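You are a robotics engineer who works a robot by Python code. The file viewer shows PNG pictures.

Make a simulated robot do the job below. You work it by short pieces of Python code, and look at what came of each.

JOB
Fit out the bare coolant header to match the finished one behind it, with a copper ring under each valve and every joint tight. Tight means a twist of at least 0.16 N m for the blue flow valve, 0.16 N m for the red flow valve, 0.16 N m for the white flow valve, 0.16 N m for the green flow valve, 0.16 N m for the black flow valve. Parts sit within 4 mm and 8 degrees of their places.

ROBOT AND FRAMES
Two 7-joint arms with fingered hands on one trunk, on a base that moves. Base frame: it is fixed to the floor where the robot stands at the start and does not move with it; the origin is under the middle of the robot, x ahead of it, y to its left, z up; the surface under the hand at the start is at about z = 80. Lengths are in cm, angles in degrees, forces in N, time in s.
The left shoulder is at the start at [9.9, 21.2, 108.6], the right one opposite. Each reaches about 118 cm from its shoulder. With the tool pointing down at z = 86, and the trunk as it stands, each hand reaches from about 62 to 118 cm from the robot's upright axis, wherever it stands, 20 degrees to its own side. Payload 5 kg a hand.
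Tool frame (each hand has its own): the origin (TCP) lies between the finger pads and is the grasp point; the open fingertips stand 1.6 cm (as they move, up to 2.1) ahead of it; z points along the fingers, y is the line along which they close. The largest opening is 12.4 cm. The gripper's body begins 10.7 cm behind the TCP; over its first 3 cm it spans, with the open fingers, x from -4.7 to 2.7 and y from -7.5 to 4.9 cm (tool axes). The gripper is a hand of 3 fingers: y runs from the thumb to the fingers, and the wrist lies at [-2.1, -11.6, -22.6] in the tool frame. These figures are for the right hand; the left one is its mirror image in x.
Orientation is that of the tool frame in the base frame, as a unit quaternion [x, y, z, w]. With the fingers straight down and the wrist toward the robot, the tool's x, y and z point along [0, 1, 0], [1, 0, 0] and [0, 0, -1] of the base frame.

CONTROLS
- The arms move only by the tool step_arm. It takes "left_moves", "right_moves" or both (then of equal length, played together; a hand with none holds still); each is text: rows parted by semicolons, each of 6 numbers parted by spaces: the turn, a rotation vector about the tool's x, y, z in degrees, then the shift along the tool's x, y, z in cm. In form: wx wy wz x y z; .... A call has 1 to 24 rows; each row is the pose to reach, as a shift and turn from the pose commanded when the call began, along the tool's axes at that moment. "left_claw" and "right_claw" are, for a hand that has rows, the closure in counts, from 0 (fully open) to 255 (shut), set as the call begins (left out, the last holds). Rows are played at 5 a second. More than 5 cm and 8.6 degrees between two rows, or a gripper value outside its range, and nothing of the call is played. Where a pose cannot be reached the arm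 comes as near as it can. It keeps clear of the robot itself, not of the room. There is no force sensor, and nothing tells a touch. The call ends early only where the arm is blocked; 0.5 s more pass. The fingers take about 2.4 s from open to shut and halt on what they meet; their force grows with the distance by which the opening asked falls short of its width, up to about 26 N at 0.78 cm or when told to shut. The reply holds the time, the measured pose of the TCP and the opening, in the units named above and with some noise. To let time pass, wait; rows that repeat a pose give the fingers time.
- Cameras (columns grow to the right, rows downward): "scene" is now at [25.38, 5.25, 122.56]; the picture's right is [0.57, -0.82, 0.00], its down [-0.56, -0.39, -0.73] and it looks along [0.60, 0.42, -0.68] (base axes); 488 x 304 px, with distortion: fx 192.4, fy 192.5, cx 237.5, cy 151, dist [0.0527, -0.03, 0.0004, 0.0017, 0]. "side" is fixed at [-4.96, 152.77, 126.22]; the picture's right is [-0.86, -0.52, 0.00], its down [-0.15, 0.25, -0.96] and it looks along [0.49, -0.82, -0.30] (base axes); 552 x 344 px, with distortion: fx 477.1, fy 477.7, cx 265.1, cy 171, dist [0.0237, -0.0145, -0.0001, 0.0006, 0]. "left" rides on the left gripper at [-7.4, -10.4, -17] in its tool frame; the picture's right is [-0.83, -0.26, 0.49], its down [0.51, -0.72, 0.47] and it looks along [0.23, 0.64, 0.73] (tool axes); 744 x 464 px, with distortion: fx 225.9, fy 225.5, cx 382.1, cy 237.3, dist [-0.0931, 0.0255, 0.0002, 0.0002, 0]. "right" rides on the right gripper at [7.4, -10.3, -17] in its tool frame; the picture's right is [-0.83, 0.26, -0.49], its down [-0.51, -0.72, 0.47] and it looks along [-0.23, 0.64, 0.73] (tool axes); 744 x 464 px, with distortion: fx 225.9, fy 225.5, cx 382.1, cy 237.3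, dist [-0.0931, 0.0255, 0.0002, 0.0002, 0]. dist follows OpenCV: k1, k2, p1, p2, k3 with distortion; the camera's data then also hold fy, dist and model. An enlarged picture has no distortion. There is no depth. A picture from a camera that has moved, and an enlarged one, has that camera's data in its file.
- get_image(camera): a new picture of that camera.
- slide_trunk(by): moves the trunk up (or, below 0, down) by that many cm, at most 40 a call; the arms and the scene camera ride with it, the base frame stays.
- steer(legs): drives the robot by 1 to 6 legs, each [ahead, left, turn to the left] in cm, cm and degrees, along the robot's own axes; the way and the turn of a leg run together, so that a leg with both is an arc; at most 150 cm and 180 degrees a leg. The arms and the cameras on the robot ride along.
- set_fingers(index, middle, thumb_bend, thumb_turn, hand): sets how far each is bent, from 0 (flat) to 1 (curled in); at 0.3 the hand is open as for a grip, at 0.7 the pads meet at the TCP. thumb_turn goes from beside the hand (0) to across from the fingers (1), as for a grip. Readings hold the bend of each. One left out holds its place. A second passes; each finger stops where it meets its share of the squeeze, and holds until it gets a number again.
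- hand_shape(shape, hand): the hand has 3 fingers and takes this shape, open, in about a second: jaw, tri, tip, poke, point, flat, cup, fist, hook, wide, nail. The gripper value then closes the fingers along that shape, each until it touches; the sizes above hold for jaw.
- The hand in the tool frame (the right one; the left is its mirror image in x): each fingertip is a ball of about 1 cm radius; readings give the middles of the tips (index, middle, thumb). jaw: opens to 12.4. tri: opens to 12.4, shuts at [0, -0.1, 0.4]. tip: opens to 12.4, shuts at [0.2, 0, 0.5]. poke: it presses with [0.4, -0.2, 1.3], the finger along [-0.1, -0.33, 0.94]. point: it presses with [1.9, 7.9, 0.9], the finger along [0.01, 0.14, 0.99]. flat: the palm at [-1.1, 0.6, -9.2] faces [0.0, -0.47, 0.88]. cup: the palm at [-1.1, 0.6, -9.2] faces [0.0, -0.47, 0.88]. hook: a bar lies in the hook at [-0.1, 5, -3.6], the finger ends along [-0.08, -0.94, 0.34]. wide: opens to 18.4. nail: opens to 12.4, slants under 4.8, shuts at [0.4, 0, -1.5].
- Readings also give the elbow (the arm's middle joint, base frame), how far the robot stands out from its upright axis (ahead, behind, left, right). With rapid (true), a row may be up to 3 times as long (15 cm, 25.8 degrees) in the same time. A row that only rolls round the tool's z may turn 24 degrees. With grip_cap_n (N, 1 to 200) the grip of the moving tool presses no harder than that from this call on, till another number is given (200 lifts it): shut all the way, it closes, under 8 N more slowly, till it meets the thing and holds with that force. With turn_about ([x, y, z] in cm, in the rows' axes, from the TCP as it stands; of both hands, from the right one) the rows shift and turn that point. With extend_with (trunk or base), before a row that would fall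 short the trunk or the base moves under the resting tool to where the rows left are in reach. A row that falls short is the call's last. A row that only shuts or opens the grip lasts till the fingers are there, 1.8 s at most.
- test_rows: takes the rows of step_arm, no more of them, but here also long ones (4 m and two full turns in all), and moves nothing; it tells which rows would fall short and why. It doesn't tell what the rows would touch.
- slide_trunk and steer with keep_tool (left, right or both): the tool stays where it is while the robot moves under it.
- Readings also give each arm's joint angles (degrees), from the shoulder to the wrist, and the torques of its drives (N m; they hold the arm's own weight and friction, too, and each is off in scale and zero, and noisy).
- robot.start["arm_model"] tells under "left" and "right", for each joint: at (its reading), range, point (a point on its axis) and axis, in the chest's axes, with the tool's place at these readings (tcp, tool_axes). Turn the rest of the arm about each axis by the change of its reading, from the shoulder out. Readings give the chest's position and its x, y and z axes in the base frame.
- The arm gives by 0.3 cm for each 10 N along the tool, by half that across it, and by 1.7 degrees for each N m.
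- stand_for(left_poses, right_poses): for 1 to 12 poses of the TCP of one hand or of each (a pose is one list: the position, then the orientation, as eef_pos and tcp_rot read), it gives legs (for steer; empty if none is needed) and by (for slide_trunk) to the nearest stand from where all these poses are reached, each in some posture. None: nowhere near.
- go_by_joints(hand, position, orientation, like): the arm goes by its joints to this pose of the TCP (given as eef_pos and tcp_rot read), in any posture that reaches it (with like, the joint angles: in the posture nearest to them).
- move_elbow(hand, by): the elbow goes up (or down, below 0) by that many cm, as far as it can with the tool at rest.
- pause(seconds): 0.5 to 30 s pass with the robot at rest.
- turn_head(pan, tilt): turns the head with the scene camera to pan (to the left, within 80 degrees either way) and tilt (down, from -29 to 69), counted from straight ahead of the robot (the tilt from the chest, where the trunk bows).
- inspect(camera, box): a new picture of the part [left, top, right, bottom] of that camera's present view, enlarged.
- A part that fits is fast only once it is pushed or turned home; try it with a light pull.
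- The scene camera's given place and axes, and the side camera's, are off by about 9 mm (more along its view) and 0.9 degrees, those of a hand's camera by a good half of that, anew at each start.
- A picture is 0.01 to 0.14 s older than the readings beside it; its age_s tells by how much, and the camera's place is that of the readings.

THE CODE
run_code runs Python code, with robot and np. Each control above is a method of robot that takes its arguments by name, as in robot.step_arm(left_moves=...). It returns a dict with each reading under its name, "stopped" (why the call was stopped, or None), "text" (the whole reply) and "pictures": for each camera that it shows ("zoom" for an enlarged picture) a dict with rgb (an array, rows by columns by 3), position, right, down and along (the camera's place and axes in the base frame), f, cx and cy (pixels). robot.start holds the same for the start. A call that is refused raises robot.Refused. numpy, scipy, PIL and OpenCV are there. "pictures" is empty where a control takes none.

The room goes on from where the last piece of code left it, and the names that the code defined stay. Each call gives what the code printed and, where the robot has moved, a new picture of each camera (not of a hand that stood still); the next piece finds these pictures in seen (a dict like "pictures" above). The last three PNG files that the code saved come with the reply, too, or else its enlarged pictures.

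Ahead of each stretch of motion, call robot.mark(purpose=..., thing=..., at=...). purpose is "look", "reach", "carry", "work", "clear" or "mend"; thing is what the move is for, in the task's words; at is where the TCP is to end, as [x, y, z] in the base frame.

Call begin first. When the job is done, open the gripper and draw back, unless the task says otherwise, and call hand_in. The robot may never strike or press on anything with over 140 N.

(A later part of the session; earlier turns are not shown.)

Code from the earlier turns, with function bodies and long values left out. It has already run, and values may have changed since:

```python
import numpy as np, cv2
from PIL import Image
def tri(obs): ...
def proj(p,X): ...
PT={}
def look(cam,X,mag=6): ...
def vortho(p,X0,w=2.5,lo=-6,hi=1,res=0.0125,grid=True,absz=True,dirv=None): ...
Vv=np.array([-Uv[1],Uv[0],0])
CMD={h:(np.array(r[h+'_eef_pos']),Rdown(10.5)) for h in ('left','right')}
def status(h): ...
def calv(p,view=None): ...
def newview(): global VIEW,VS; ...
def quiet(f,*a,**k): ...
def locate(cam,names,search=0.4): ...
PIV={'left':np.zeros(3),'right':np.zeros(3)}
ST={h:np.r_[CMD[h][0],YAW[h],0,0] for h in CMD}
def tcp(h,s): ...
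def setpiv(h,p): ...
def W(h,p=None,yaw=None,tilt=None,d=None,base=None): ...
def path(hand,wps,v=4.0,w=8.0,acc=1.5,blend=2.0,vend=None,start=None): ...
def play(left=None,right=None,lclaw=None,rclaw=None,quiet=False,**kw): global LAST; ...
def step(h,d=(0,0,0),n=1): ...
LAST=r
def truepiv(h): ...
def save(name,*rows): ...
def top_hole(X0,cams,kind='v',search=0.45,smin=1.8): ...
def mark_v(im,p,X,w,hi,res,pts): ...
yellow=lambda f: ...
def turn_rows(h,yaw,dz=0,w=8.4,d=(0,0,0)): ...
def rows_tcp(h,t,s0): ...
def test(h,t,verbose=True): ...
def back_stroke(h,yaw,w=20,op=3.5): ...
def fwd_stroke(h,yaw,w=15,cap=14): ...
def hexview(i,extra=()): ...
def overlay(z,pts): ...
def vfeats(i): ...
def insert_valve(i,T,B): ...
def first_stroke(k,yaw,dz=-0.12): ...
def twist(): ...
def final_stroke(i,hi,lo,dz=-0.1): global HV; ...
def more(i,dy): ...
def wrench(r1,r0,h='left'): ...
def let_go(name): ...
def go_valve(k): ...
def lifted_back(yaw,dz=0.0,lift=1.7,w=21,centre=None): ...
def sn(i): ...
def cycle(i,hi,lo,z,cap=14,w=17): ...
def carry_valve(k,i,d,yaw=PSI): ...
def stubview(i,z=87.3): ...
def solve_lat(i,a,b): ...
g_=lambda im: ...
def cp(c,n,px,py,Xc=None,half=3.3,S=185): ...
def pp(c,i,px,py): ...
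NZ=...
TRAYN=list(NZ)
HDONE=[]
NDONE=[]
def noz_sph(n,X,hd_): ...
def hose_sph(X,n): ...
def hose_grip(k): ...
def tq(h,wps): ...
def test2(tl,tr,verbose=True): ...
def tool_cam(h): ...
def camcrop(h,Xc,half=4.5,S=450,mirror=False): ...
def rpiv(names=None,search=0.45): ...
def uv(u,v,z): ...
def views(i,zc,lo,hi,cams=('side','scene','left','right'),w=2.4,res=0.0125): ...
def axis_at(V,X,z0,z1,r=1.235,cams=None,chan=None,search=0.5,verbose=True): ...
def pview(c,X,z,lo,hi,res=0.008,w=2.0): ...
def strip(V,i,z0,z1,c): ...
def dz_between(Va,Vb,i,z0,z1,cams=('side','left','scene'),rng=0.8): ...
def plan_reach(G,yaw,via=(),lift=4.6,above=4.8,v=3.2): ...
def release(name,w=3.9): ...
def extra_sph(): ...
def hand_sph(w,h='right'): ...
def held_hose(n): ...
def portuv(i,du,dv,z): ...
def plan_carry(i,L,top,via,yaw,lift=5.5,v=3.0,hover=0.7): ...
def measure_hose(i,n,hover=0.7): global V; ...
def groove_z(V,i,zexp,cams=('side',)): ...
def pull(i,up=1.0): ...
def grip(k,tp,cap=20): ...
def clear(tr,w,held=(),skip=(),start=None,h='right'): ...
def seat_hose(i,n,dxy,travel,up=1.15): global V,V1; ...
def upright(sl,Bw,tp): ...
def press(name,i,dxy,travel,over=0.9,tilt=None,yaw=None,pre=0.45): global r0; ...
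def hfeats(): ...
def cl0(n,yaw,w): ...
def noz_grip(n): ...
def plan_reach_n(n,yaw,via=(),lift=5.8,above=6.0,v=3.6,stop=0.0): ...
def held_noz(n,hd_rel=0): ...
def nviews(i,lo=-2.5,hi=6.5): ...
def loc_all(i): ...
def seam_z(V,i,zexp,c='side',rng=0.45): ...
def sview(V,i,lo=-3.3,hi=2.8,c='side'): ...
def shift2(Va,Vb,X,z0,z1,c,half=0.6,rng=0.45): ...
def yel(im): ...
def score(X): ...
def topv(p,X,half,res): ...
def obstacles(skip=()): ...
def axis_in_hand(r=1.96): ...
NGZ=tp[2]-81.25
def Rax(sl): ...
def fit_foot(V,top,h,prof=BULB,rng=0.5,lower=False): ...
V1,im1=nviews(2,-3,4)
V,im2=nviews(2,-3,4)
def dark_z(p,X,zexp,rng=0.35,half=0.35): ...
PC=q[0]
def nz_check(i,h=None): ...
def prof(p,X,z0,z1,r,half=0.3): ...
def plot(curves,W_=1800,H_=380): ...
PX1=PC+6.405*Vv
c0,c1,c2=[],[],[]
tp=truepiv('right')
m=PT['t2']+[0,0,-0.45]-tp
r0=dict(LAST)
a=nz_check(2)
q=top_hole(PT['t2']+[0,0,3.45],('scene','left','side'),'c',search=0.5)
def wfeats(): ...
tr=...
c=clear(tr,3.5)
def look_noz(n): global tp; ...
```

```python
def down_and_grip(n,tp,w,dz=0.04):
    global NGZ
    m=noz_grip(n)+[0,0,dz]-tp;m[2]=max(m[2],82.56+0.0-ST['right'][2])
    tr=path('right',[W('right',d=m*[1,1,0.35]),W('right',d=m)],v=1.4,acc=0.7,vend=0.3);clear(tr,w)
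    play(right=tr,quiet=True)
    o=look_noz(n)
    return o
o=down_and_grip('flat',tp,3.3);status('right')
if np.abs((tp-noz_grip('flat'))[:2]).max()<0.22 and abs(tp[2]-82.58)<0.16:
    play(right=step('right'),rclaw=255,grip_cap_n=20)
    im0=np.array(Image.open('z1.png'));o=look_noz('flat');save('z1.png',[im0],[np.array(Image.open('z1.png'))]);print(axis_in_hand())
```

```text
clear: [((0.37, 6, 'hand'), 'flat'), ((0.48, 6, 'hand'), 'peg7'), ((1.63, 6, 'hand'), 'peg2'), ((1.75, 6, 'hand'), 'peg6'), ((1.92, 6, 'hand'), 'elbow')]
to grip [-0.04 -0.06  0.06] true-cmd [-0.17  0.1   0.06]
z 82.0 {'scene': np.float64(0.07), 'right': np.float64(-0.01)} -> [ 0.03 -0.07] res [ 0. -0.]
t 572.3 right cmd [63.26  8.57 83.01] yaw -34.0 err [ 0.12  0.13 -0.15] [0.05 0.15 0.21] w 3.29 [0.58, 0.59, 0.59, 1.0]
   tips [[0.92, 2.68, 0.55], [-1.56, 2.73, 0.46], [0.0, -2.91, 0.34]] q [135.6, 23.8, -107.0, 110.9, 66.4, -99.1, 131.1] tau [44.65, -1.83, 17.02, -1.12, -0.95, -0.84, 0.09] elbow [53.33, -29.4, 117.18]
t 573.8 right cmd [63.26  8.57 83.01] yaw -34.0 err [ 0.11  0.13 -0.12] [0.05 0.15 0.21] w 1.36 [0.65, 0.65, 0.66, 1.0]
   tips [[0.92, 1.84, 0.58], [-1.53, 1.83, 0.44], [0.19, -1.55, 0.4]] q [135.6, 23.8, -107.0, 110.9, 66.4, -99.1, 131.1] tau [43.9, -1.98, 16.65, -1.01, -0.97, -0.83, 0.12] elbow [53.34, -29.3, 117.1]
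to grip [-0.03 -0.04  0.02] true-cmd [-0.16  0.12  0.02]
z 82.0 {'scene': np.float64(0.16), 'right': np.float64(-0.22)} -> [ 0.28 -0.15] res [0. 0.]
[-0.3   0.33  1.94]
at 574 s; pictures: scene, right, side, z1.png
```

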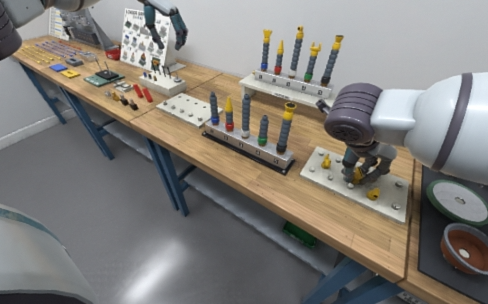

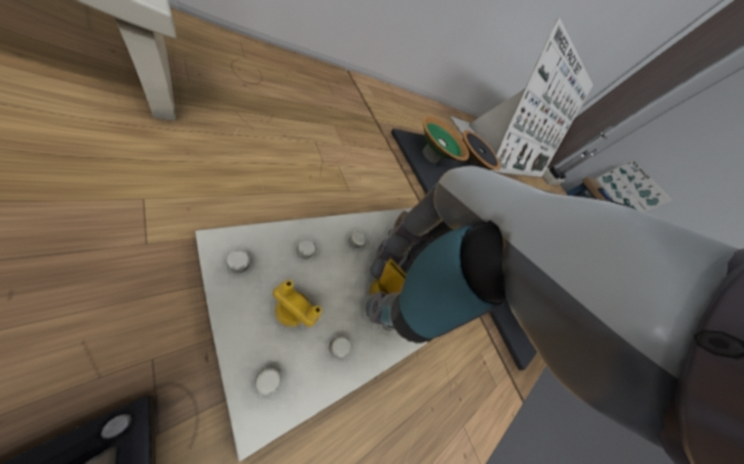

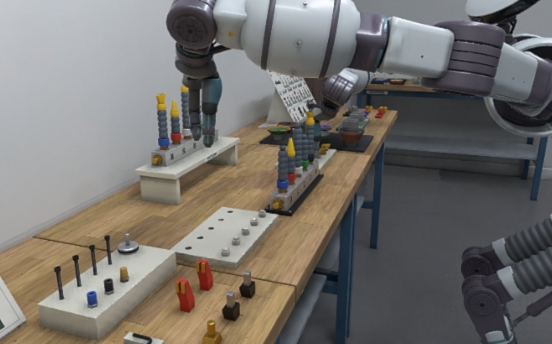

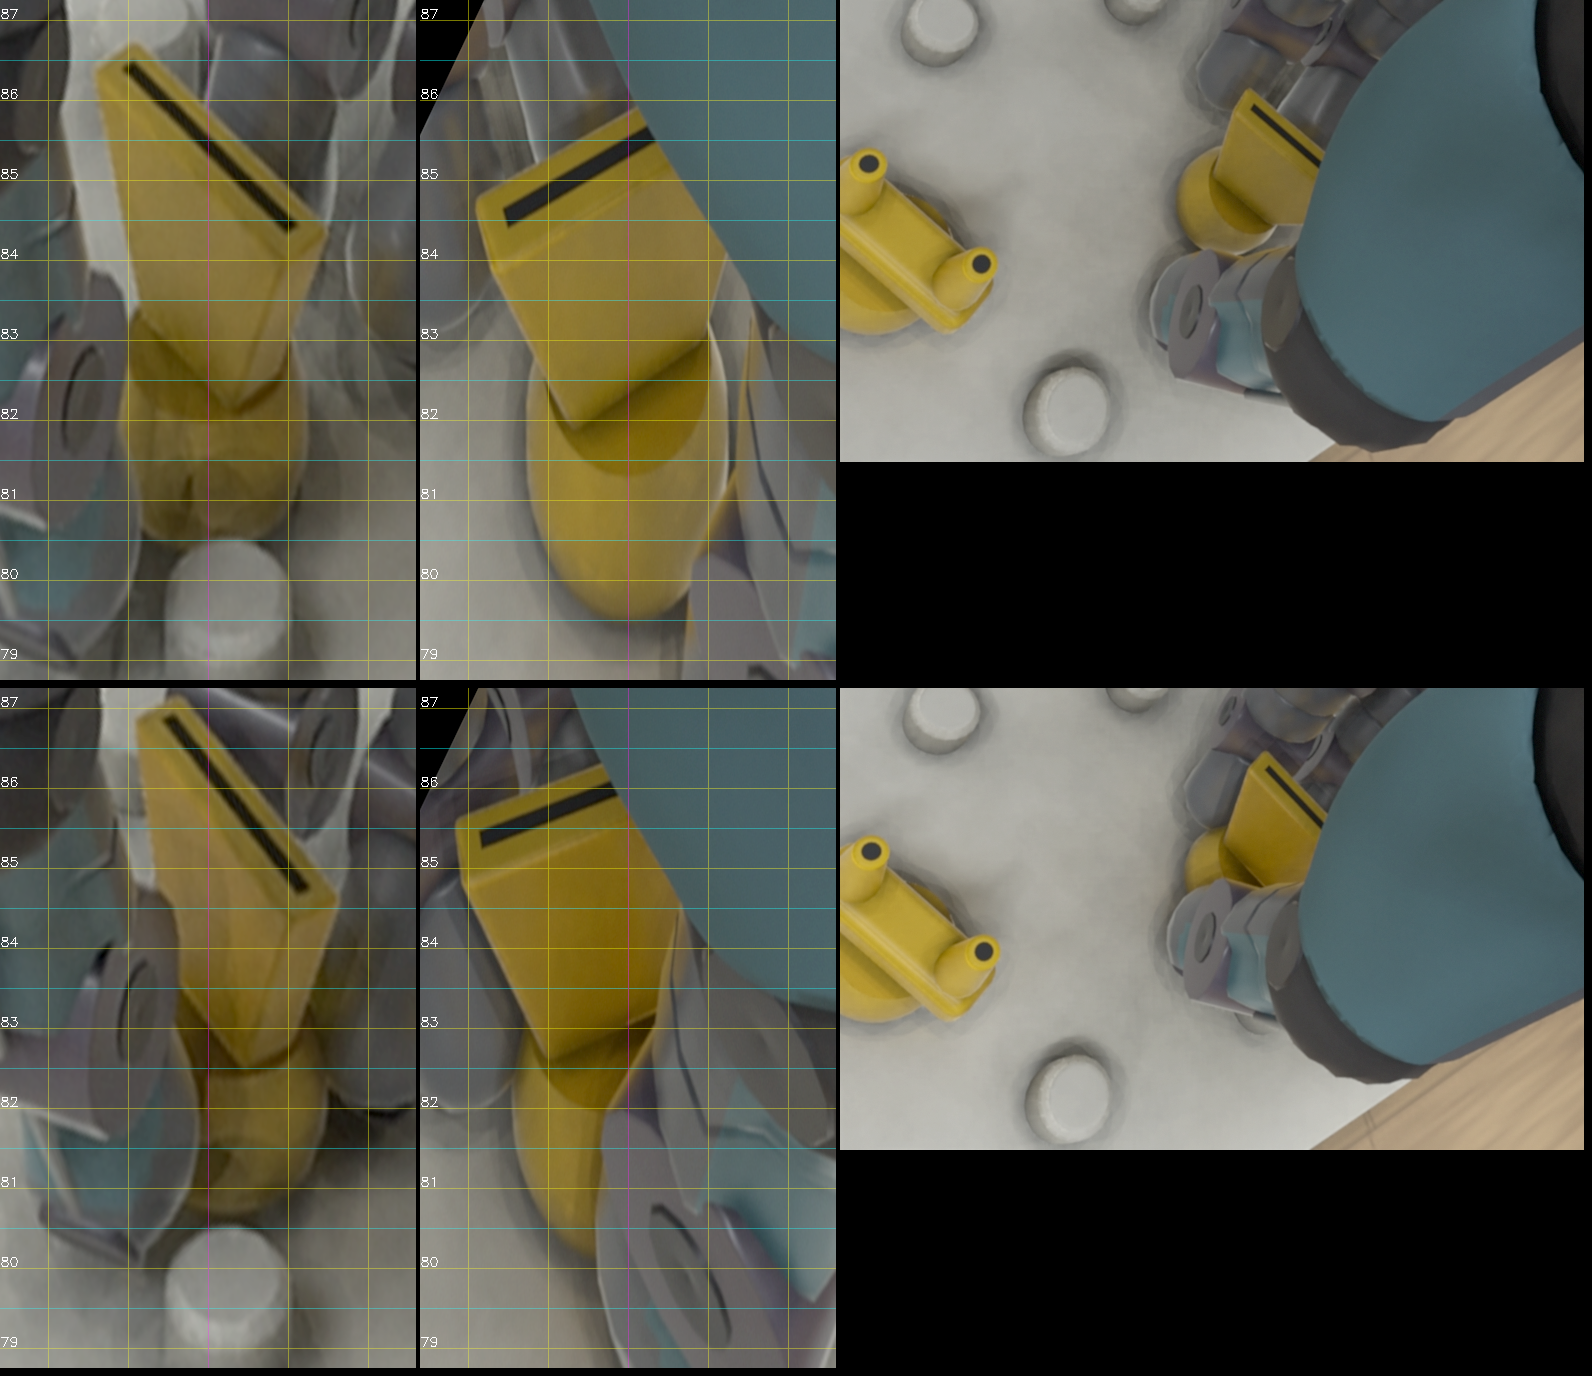

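```python
ax=axis_in_hand();NGZ=tp[2]-81.25;setpiv('right',[ax[0],ax[1]-0.15,0.45])
TRAYN.remove('flat')
tr=plan_carry(1,NGZ,PT['t1'][2],[(portuv(5,7.5,-3,0.8),0),(portuv(2,6.5,0.5,0.8),28)],30.5,lift=7.0,v=4.0);print(len(tr),test('right',tr+[W('right',d=[0,0,-3.4],base=tr[-1])]));c=clear(tr[2:],2.0,held_noz('flat',70),skip=('flat',),start=tr[1])
clear([W('right',d=[0,0,-2.3],base=tr[-1])],3.5,start=tr[-1],skip=('H1',))
if c>0.55:
    robot.mark(purpose='carry',thing='flat nozzle',at=list(tcp('right',tr[-1])[0]-[0,0,2.1]))
    play(right=tr)
    loc_all(1);V,ims=nviews(1);save('z1.png',ims)
    tp=truepiv('right');print('pivot',tp-PT['t1'],'true-cmd',tp-ST['right'][:3],axis_in_hand())
```

```text
23 True
clear: [((0.75, 20, 'held'), 'H1'), ((1.58, 0, 'held'), 'peg7'), ((1.58, 8, 'hand'), 'N5')]
clear: []
t 578.8 right cmd [49.93 52.87 99.55] yaw 30.5 err [ 0.17  0.11 -0.28] [-0.04  0.16 -0.15] w 1.25 [0.65, 0.65, 0.67, 1.0]
   tips [[0.93, 1.67, 0.59], [-1.57, 1.69, 0.39], [0.05, -1.59, 0.35]] q [142.0, -14.3, -92.3, 77.2, 71.5, -76.6, 76.0] tau [42.7, 6.86, 17.26, -3.78, -0.95, 0.29, 0.07] elbow [46.46, 1.09, 122.62]
scene ['t4', 't3', 'c4', 'c2', 'c3'] pnp scene [-0.01 -0.01  0.03 -0.03 -0.   -0.09] res mm [ 0.   -0.04  0.    0.    0.01 -0.   -0.16  0.11  0.13 -0.06]
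left ['t3', 'c4'] pnp left [ 0.01  0.    0.01  0.03 -0.12 -0.04] res mm [ 0.03  0.01 -0.03 -0.01]
right ['t4', 't3'] pnp right [-0.01  0.01 -0.01 -0.01 -0.08 -0.14] res mm [ 0.04  0.02 -0.04 -0.02]
pivot [0.03 0.04 2.06] true-cmd [-0.23  0.11 -0.01] [-0.33  0.26  1.89]
at 579 s; pictures: scene, right, side, z1.png
```

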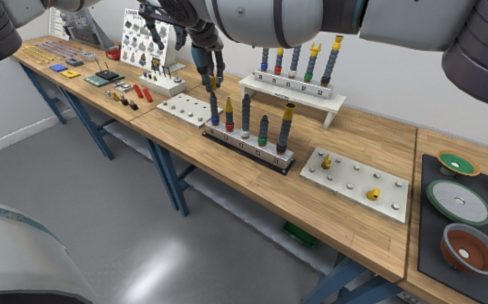

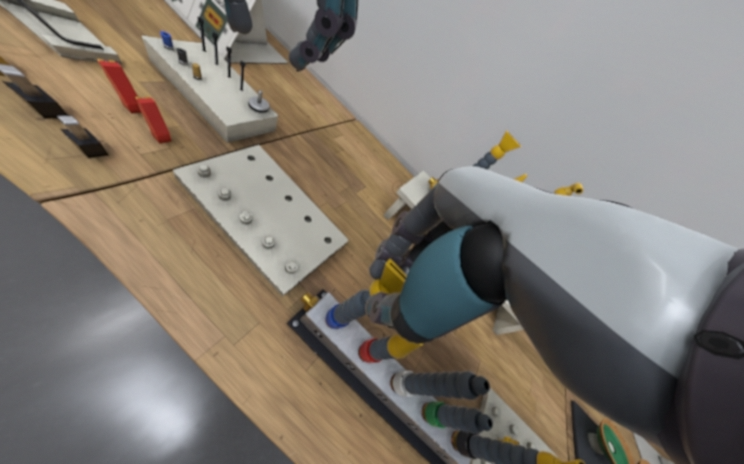

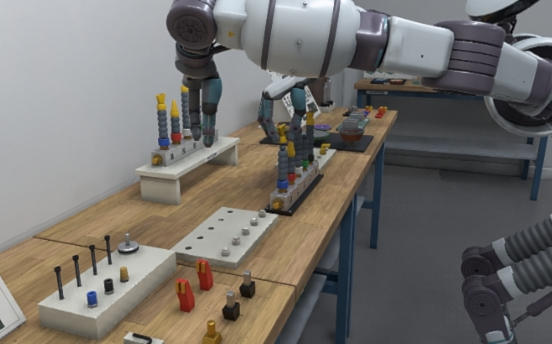

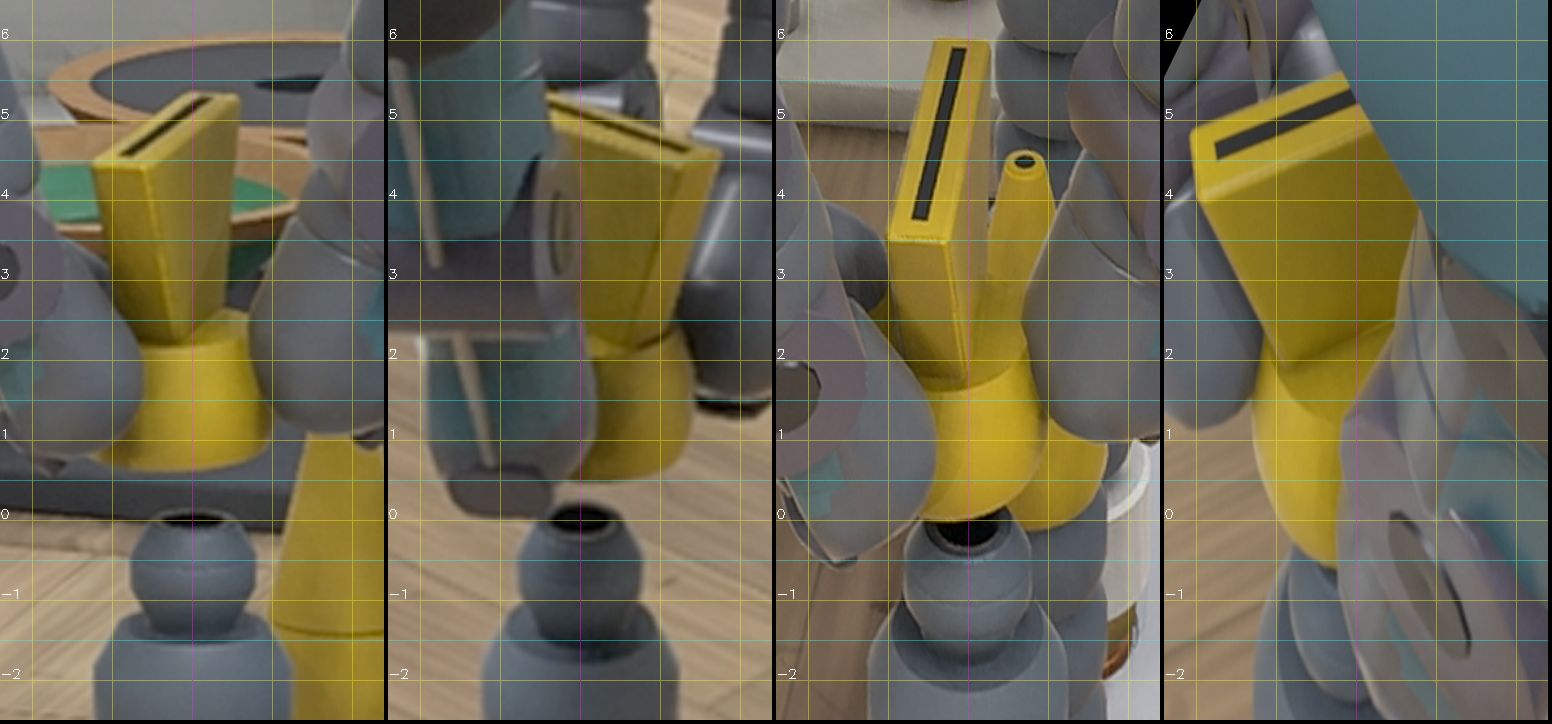

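```python
def vp(V,c,X0,px,py,w=2.4,hi=6.5,res=0.0125):
    p=V[c];d=np.array(X0[:2])-p['position'][:2];d/=np.linalg.norm(d);s=np.array([d[1],-d[0],0])
    px=px-388*list(V).index(c);P=X0+(-w+px*res)*s+[0,0,hi-py*res];return (p,*proj(p,P)[0])
t=PT['t1']
a,ra=tri([vp(V,'side',t,124,156),vp(V,'left',t,919,219),vp(V,'right',t,1215,150)])
b,rb=tri([vp(V,'side',t,207,98),vp(V,'left',t,957,48),vp(V,'scene',t,688,152)])
hd_=np.degrees(np.arctan2(*(a-b)[1::-1]));print(a-t,ra,b-t,rb,'heading',hd_,np.linalg.norm(a-b),'slope',np.degrees((a-b)[2]/3.17))
top=(a+b)/2
BULB=[(1.1,0.12),(1.24,0.5),(1.24,1.05),(1.05,1.6)]
foot,sl,ims=fit_foot({c:V[c] for c in ('side','scene','right')},top,4.17,BULB,lower=True);print(top-t,foot-t,np.degrees(sl));save('z1.png',ims)
```

```text
[0.02 1.74 4.88] [0.02, 0.01, 0.0] [ 0.6  -1.45  4.94] [0.02, 0.03, 0.01] heading 100.44488780027626 3.2437123884859025 slope -1.1621012067375336
[0.31 0.15 4.91] [0.19 0.02 0.74] [1.72 1.72]
at 579 s; pictures: z1.png
```

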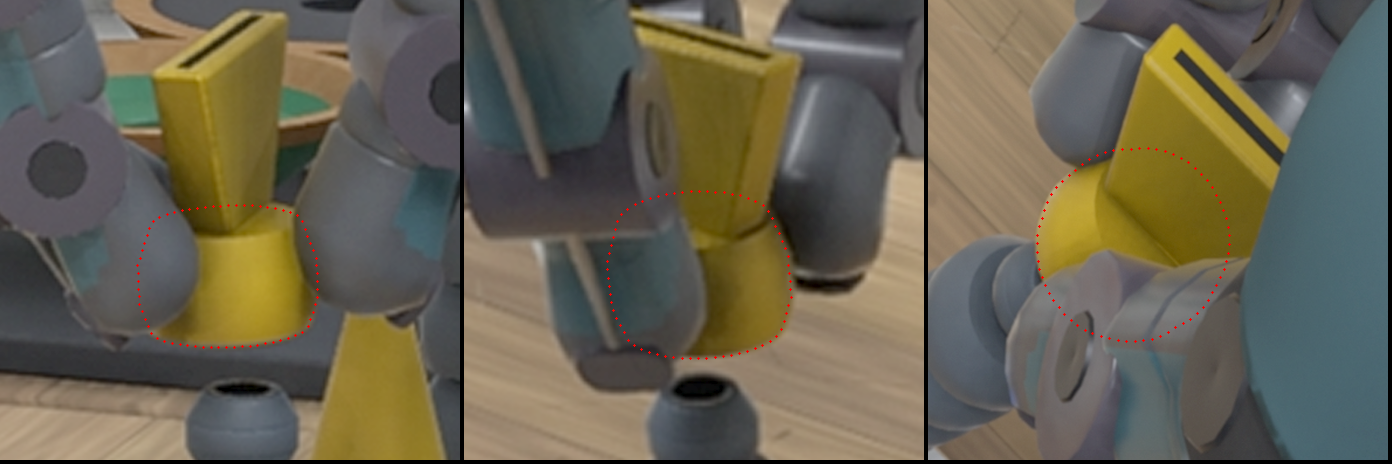

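```python
def flat_pose(V,pts):
    t=PT['t1'];a,ra=tri([vp(V,c,t,x,y,hi=4) for c,x,y in pts[0]]);b,rb=tri([vp(V,c,t,x,y,hi=4) for c,x,y in pts[1]])
    print(a-t,ra,b-t,rb,'heading',np.degrees(np.arctan2(*(a-b)[1::-1])),'top',(a+b)/2-t)
tp=truepiv('right')
tl=upright(sl,foot,tp);print(tl,PIV['right'],test('right',[W('right',d=[0,0,-3.4],tilt=tl)]))
press('flat nozzle',1,(t-foot)[:2],2.17,over=1.15,tilt=tl,yaw=30.7)
V1,im1=nviews(1,-3,4);save('z1.png',im1);VF1=dict(V1)
```

```text
[-2.35  0.61] [-0.39  0.3   1.77] True
t 580.9 right cmd [49.69 52.79 96.22] yaw 30.7 err [-0.04 -0.02  0.71] [ 0.33 -0.24 -0.44] w 1.32 [0.65, 0.66, 0.67, 1.0]
   tips [[0.93, 1.67, 0.59], [-1.57, 1.69, 0.39], [-0.02, -1.56, 0.32]] q [138.1, -13.5, -91.7, 80.6, 64.2, -77.2, 79.4] tau [32.19, 1.49, 9.66, -0.14, 1.27, -0.44, -0.12] elbow [47.59, 1.0, 119.98]
by torques: F [ -3.79   1.08 -17.73] M [-0.29 -0.77 -0.42] | spring-back [-0.45 -0.21 -2.34] [ 2.09 -2.12 -0.1 ]
at 581 s; pictures: scene, right, side, z1.png
```

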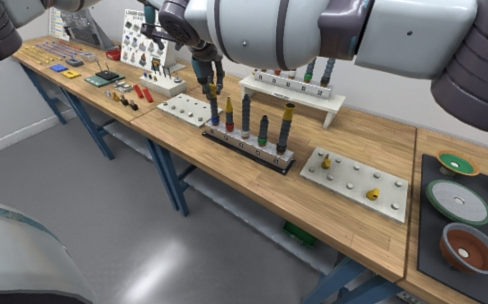

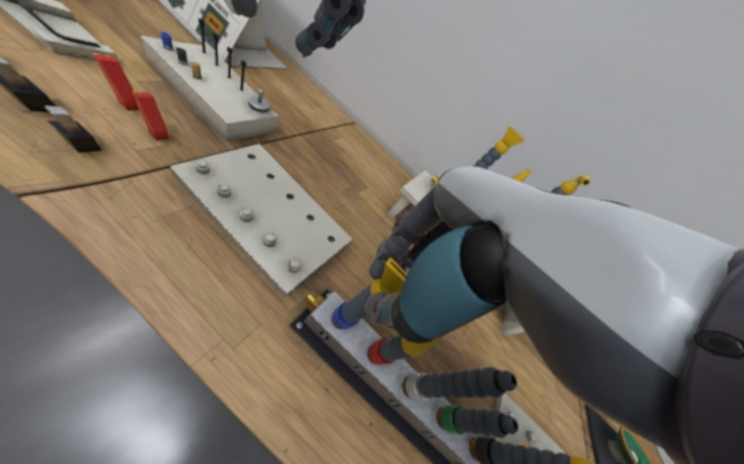

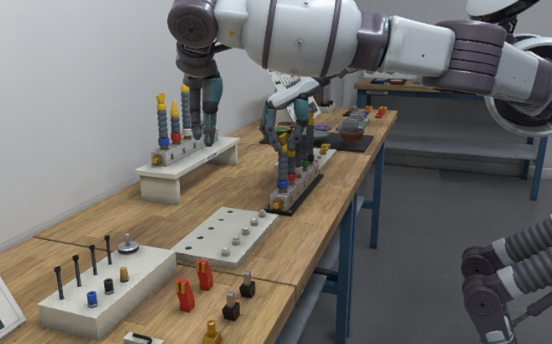

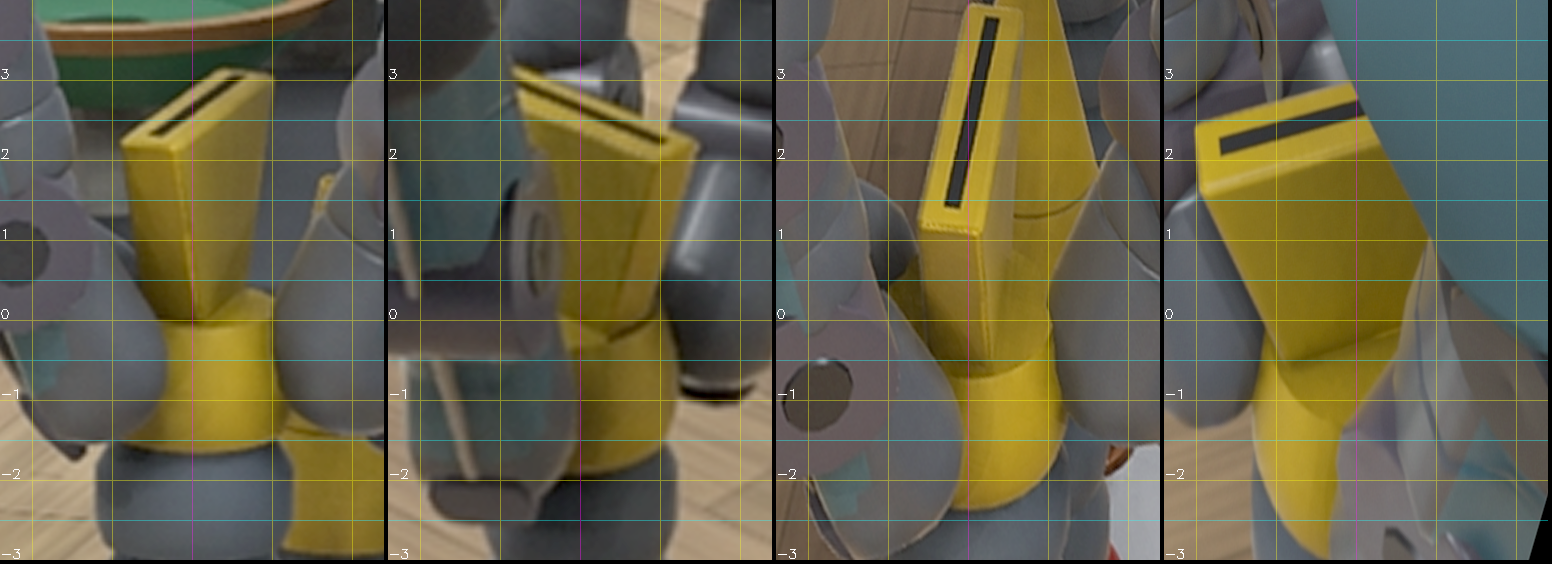

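```python
flat_pose(V1,[[('side',154,135),('left',953,207),('right',1220,146)],[('side',237,76),('left',991,17),('scene',665,141)]])
pull(1,1.35)
V,im2=nviews(1,-3,4);save('z1.png',im1,im2)
print('nozzle',shift2(VF1,V,t,t[2]+1.6,t[2]+3.2,'side',0.9),'hose',shift2(VF1,V,t,t[2]-4.8,t[2]-2.2,'side',1.0))
```

```text
[-0.37  1.66  2.71] [0.01, 0.0, 0.01] [ 0.19 -1.52  2.74] [0.01, 0.01, 0.01] heading 100.04093122209102 top [-0.09  0.07  2.72]
t 582.3 right cmd [49.69 52.79 97.57] yaw 30.7 err [ 0.11  0.1  -0.41] [-0.06  0.24 -0.19] w 1.24 [0.66, 0.65, 0.67, 1.0]
   tips [[0.89, 1.66, 0.52], [-1.61, 1.7, 0.49], [-0.04, -1.57, 0.4]] q [138.2, -13.5, -91.2, 80.3, 64.8, -77.6, 78.6] tau [46.66, 5.66, 21.46, -3.74, -2.17, 0.77, 0.32] elbow [47.45, 0.91, 119.95]
by torques: F [-2.58  1.81  6.71] M [ 0.   -0.94 -0.45] | spring-back [-0.3  -0.09 -2.11] [ 1.7  -1.64  0.15]
nozzle (np.float64(-0.04), np.float64(0.02), 0.96) hose (np.float64(-0.025), np.float64(0.005), 0.99)
at 582 s; pictures: scene, side, z1.png
```

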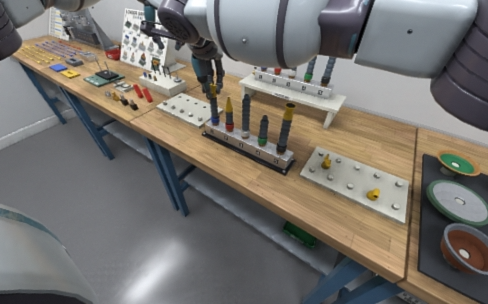

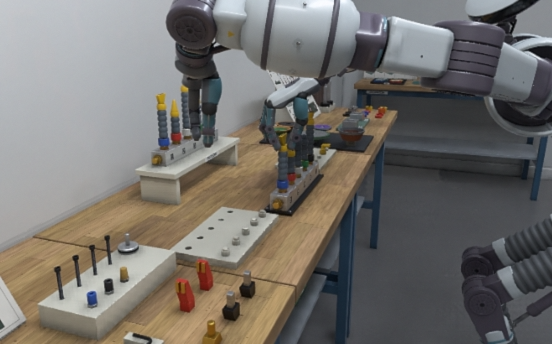

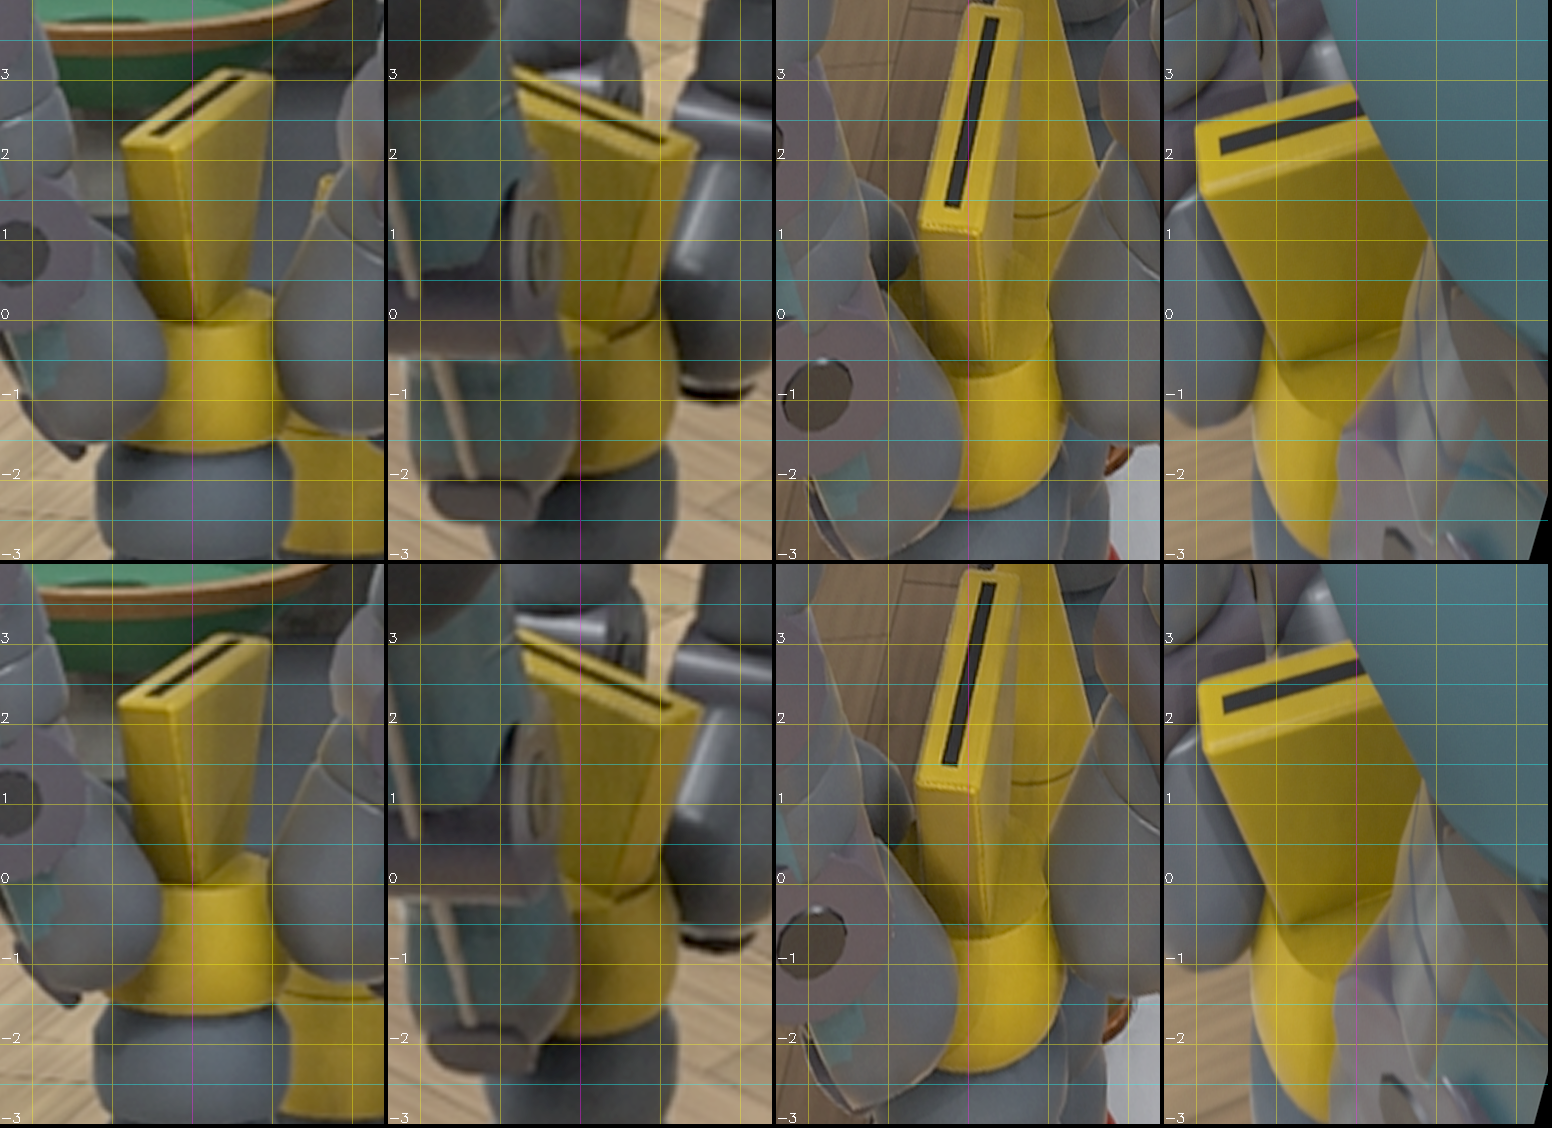

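```python
NDONE.append(1)
release('flat nozzle',3.5);setpiv('right',[-0.36,-0.05,0.45])
print([(y,min(cl0('elbow',y,3.5),cl0('elbow',y,1.5))) for y in range(50,131,5)])
tr=plan_reach_n('elbow',70,via=[W('right',p=portuv(3,0.5,1,103.2),yaw=38,tilt=(0,0)),W('right',p=portuv(5,0.5,-5.0,103.2),yaw=52,tilt=(0,0))],lift=6.2,above=3.2,stop=4.4,v=3.9)
print(len(tr),test('right',tr+[W('right',d=[0,0,-4.4],base=tr[-1])]));c=clear(tr,3.5);clear([W('right',d=[0,0,-4.4],base=tr[-1])],3.5,start=tr[-1])
if c>0.3:
    robot.mark(purpose='reach',thing='elbow nozzle',at=list(tcp('right',tr[-1])[0]-[0,0,4.4]))
    play(right=tr);o=look_noz('elbow')
```

```text
[(50, 1.2), (55, 1.01), (60, 0.81), (65, 0.62), (70, 0.48), (75, 0.39), (80, 0.34), (85, 0.32), (90, 0.39), (95, 0.53), (100, 0.7), (105, 0.55), (110, 0.41), (115, 0.35), (120, 0.32), (125, 0.37), (130, 0.45)]
24 True
clear: [((0.34, 2, 'hand'), 'N1'), ((0.98, 0, 'hand'), 'H1'), ((1.14, 11, 'hand'), 'N5'), ((1.58, 23, 'hand'), 'elbow')]
clear: [((0.5, 0, 'hand'), 'elbow'), ((0.51, 0, 'hand'), 'peg7'), ((1.87, 0, 'hand'), 'peg8')]
t 588.7 right cmd [61.15  3.1  87.47] yaw 70.0 err [ 0.21  0.11 -0.07] [0.02 0.11 0.08] w 3.47 [0.59, 0.59, 0.59, 1.0]
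   tips [[0.73, 2.75, 0.52], [-1.59, 2.77, 0.54], [0.01, -2.83, 0.38]] q [121.7, 51.1, -85.7, 116.5, 84.3, -55.6, 7.0] tau [39.2, -0.85, 18.5, 1.44, 0.1, 1.09, 0.16] elbow [44.78, -50.28, 108.02]
to grip [0.08 0.19 4.41] true-cmd [-0.13  0.23 -0.05]
z 82.0 {'scene': np.float64(0.0), 'right': np.float64(-0.07)} -> [-0.12  0.01] res [-0. -0.]
at 589 s; pictures: scene, right, side, z1.png
```

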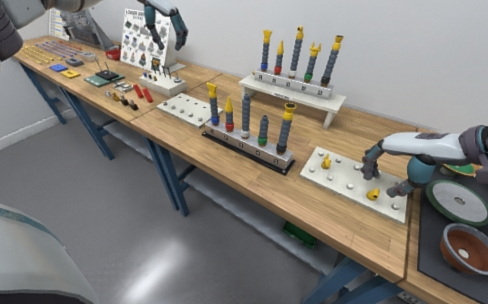

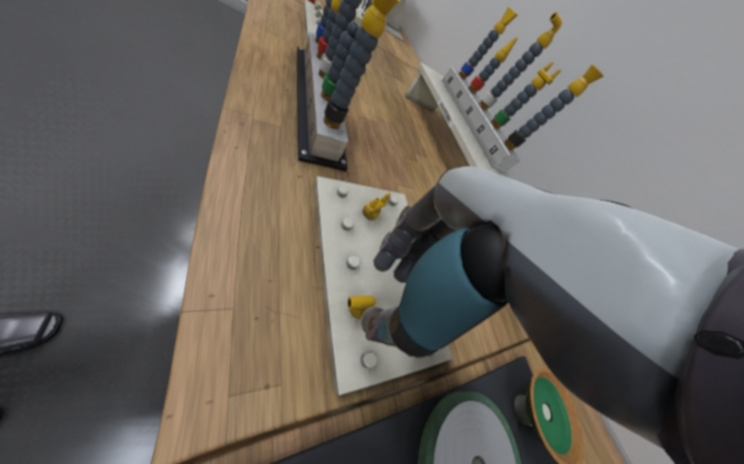

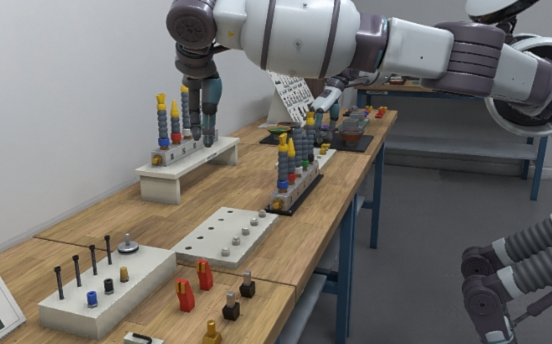

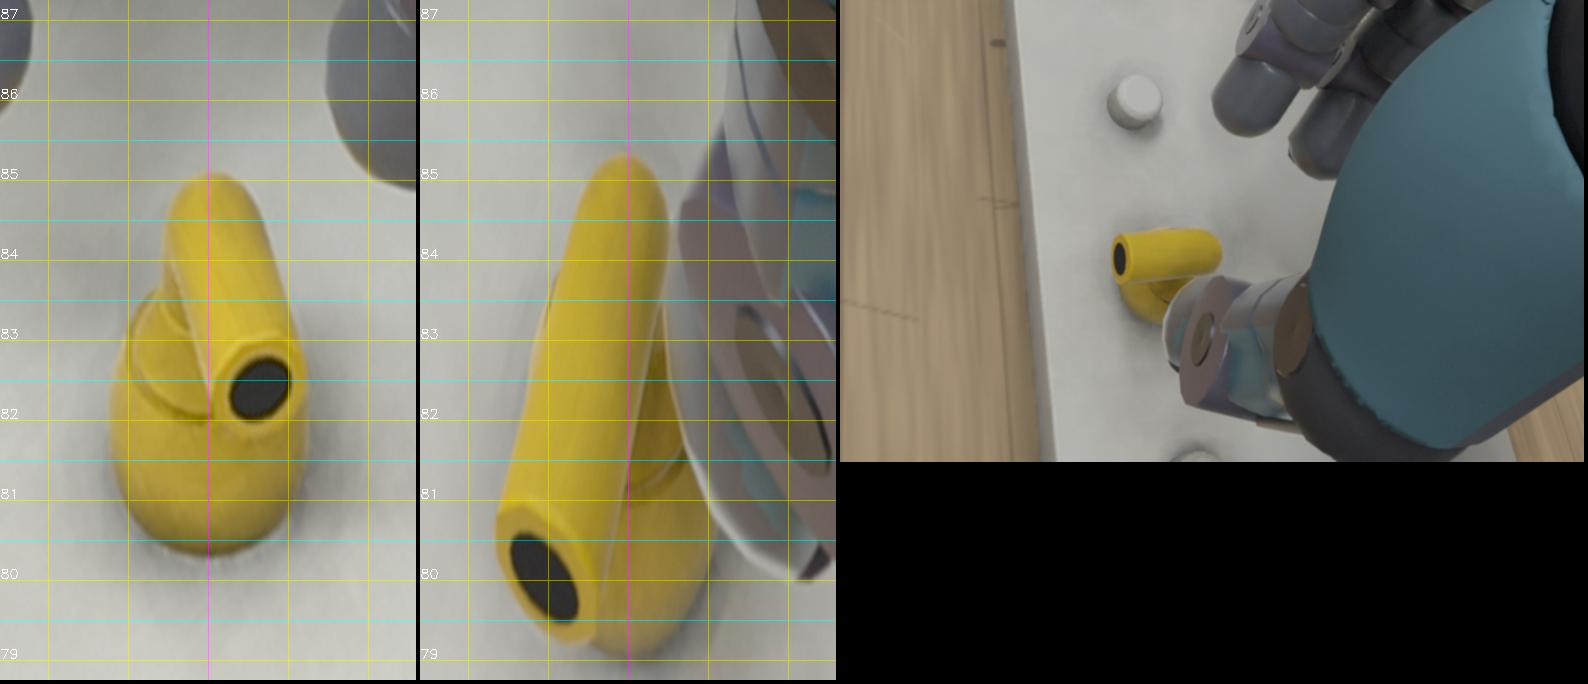

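```python
o=down_and_grip('elbow',tp,3.45);status('right')
if np.abs((tp-noz_grip('elbow'))[:2]).max()<0.22 and abs(tp[2]-82.58)<0.16:
    play(right=step('right'),rclaw=255,grip_cap_n=20)
    im0=np.array(Image.open('z1.png'));o=look_noz('elbow');save('z1.png',[im0],[np.array(Image.open('z1.png'))]);print(axis_in_hand())
```

```text
clear: [((0.59, 6, 'hand'), 'elbow'), ((0.64, 6, 'hand'), 'peg7'), ((1.8, 6, 'hand'), 'peg8')]
to grip [-0.09 -0.15  0.11] true-cmd [-0.22  0.08  0.03]
z 82.0 {'scene': np.float64(0.01), 'right': np.float64(-0.34)} -> [-0.6   0.03] res [-0.  0.]
t 590.6 right cmd [61.07  2.91 83.1 ] yaw 70.0 err [ 0.05  0.14 -0.08] [-0.11  0.02  0.08] w 3.47 [0.59, 0.59, 0.59, 1.0]
   tips [[0.73, 2.75, 0.52], [-1.59, 2.77, 0.54], [0.01, -2.83, 0.38]] q [118.9, 51.5, -87.8, 116.6, 80.8, -52.5, 7.0] tau [38.49, -0.18, 18.25, 1.94, 0.17, 1.11, 0.07] elbow [44.73, -50.74, 106.38]
t 591.9 right cmd [61.07  2.91 83.1 ] yaw 70.0 err [ 0.07  0.14 -0.09] [-0.11  0.02  0.08] w 1.62 [0.68, 0.67, 0.64, 1.0]
   tips [[0.91, 1.43, 0.45], [-1.49, 1.54, 0.4], [-0.06, -1.9, 0.35]] q [118.9, 51.5, -87.8, 116.6, 80.8, -52.5, 7.0] tau [38.29, 0.33, 18.35, 2.36, 0.23, 0.97, 0.07] elbow [44.73, -50.74, 106.38]
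to grip [-0.08 -0.12  0.09] true-cmd [-0.21  0.11  0.  ]
z 82.0 {'scene': np.float64(-0.4), 'right': np.float64(-0.46)} -> [-0.2   0.41] res [0. 0.]
[-0.36 -0.01  1.92]
at 592 s; pictures: scene, right, side, z1.png
```

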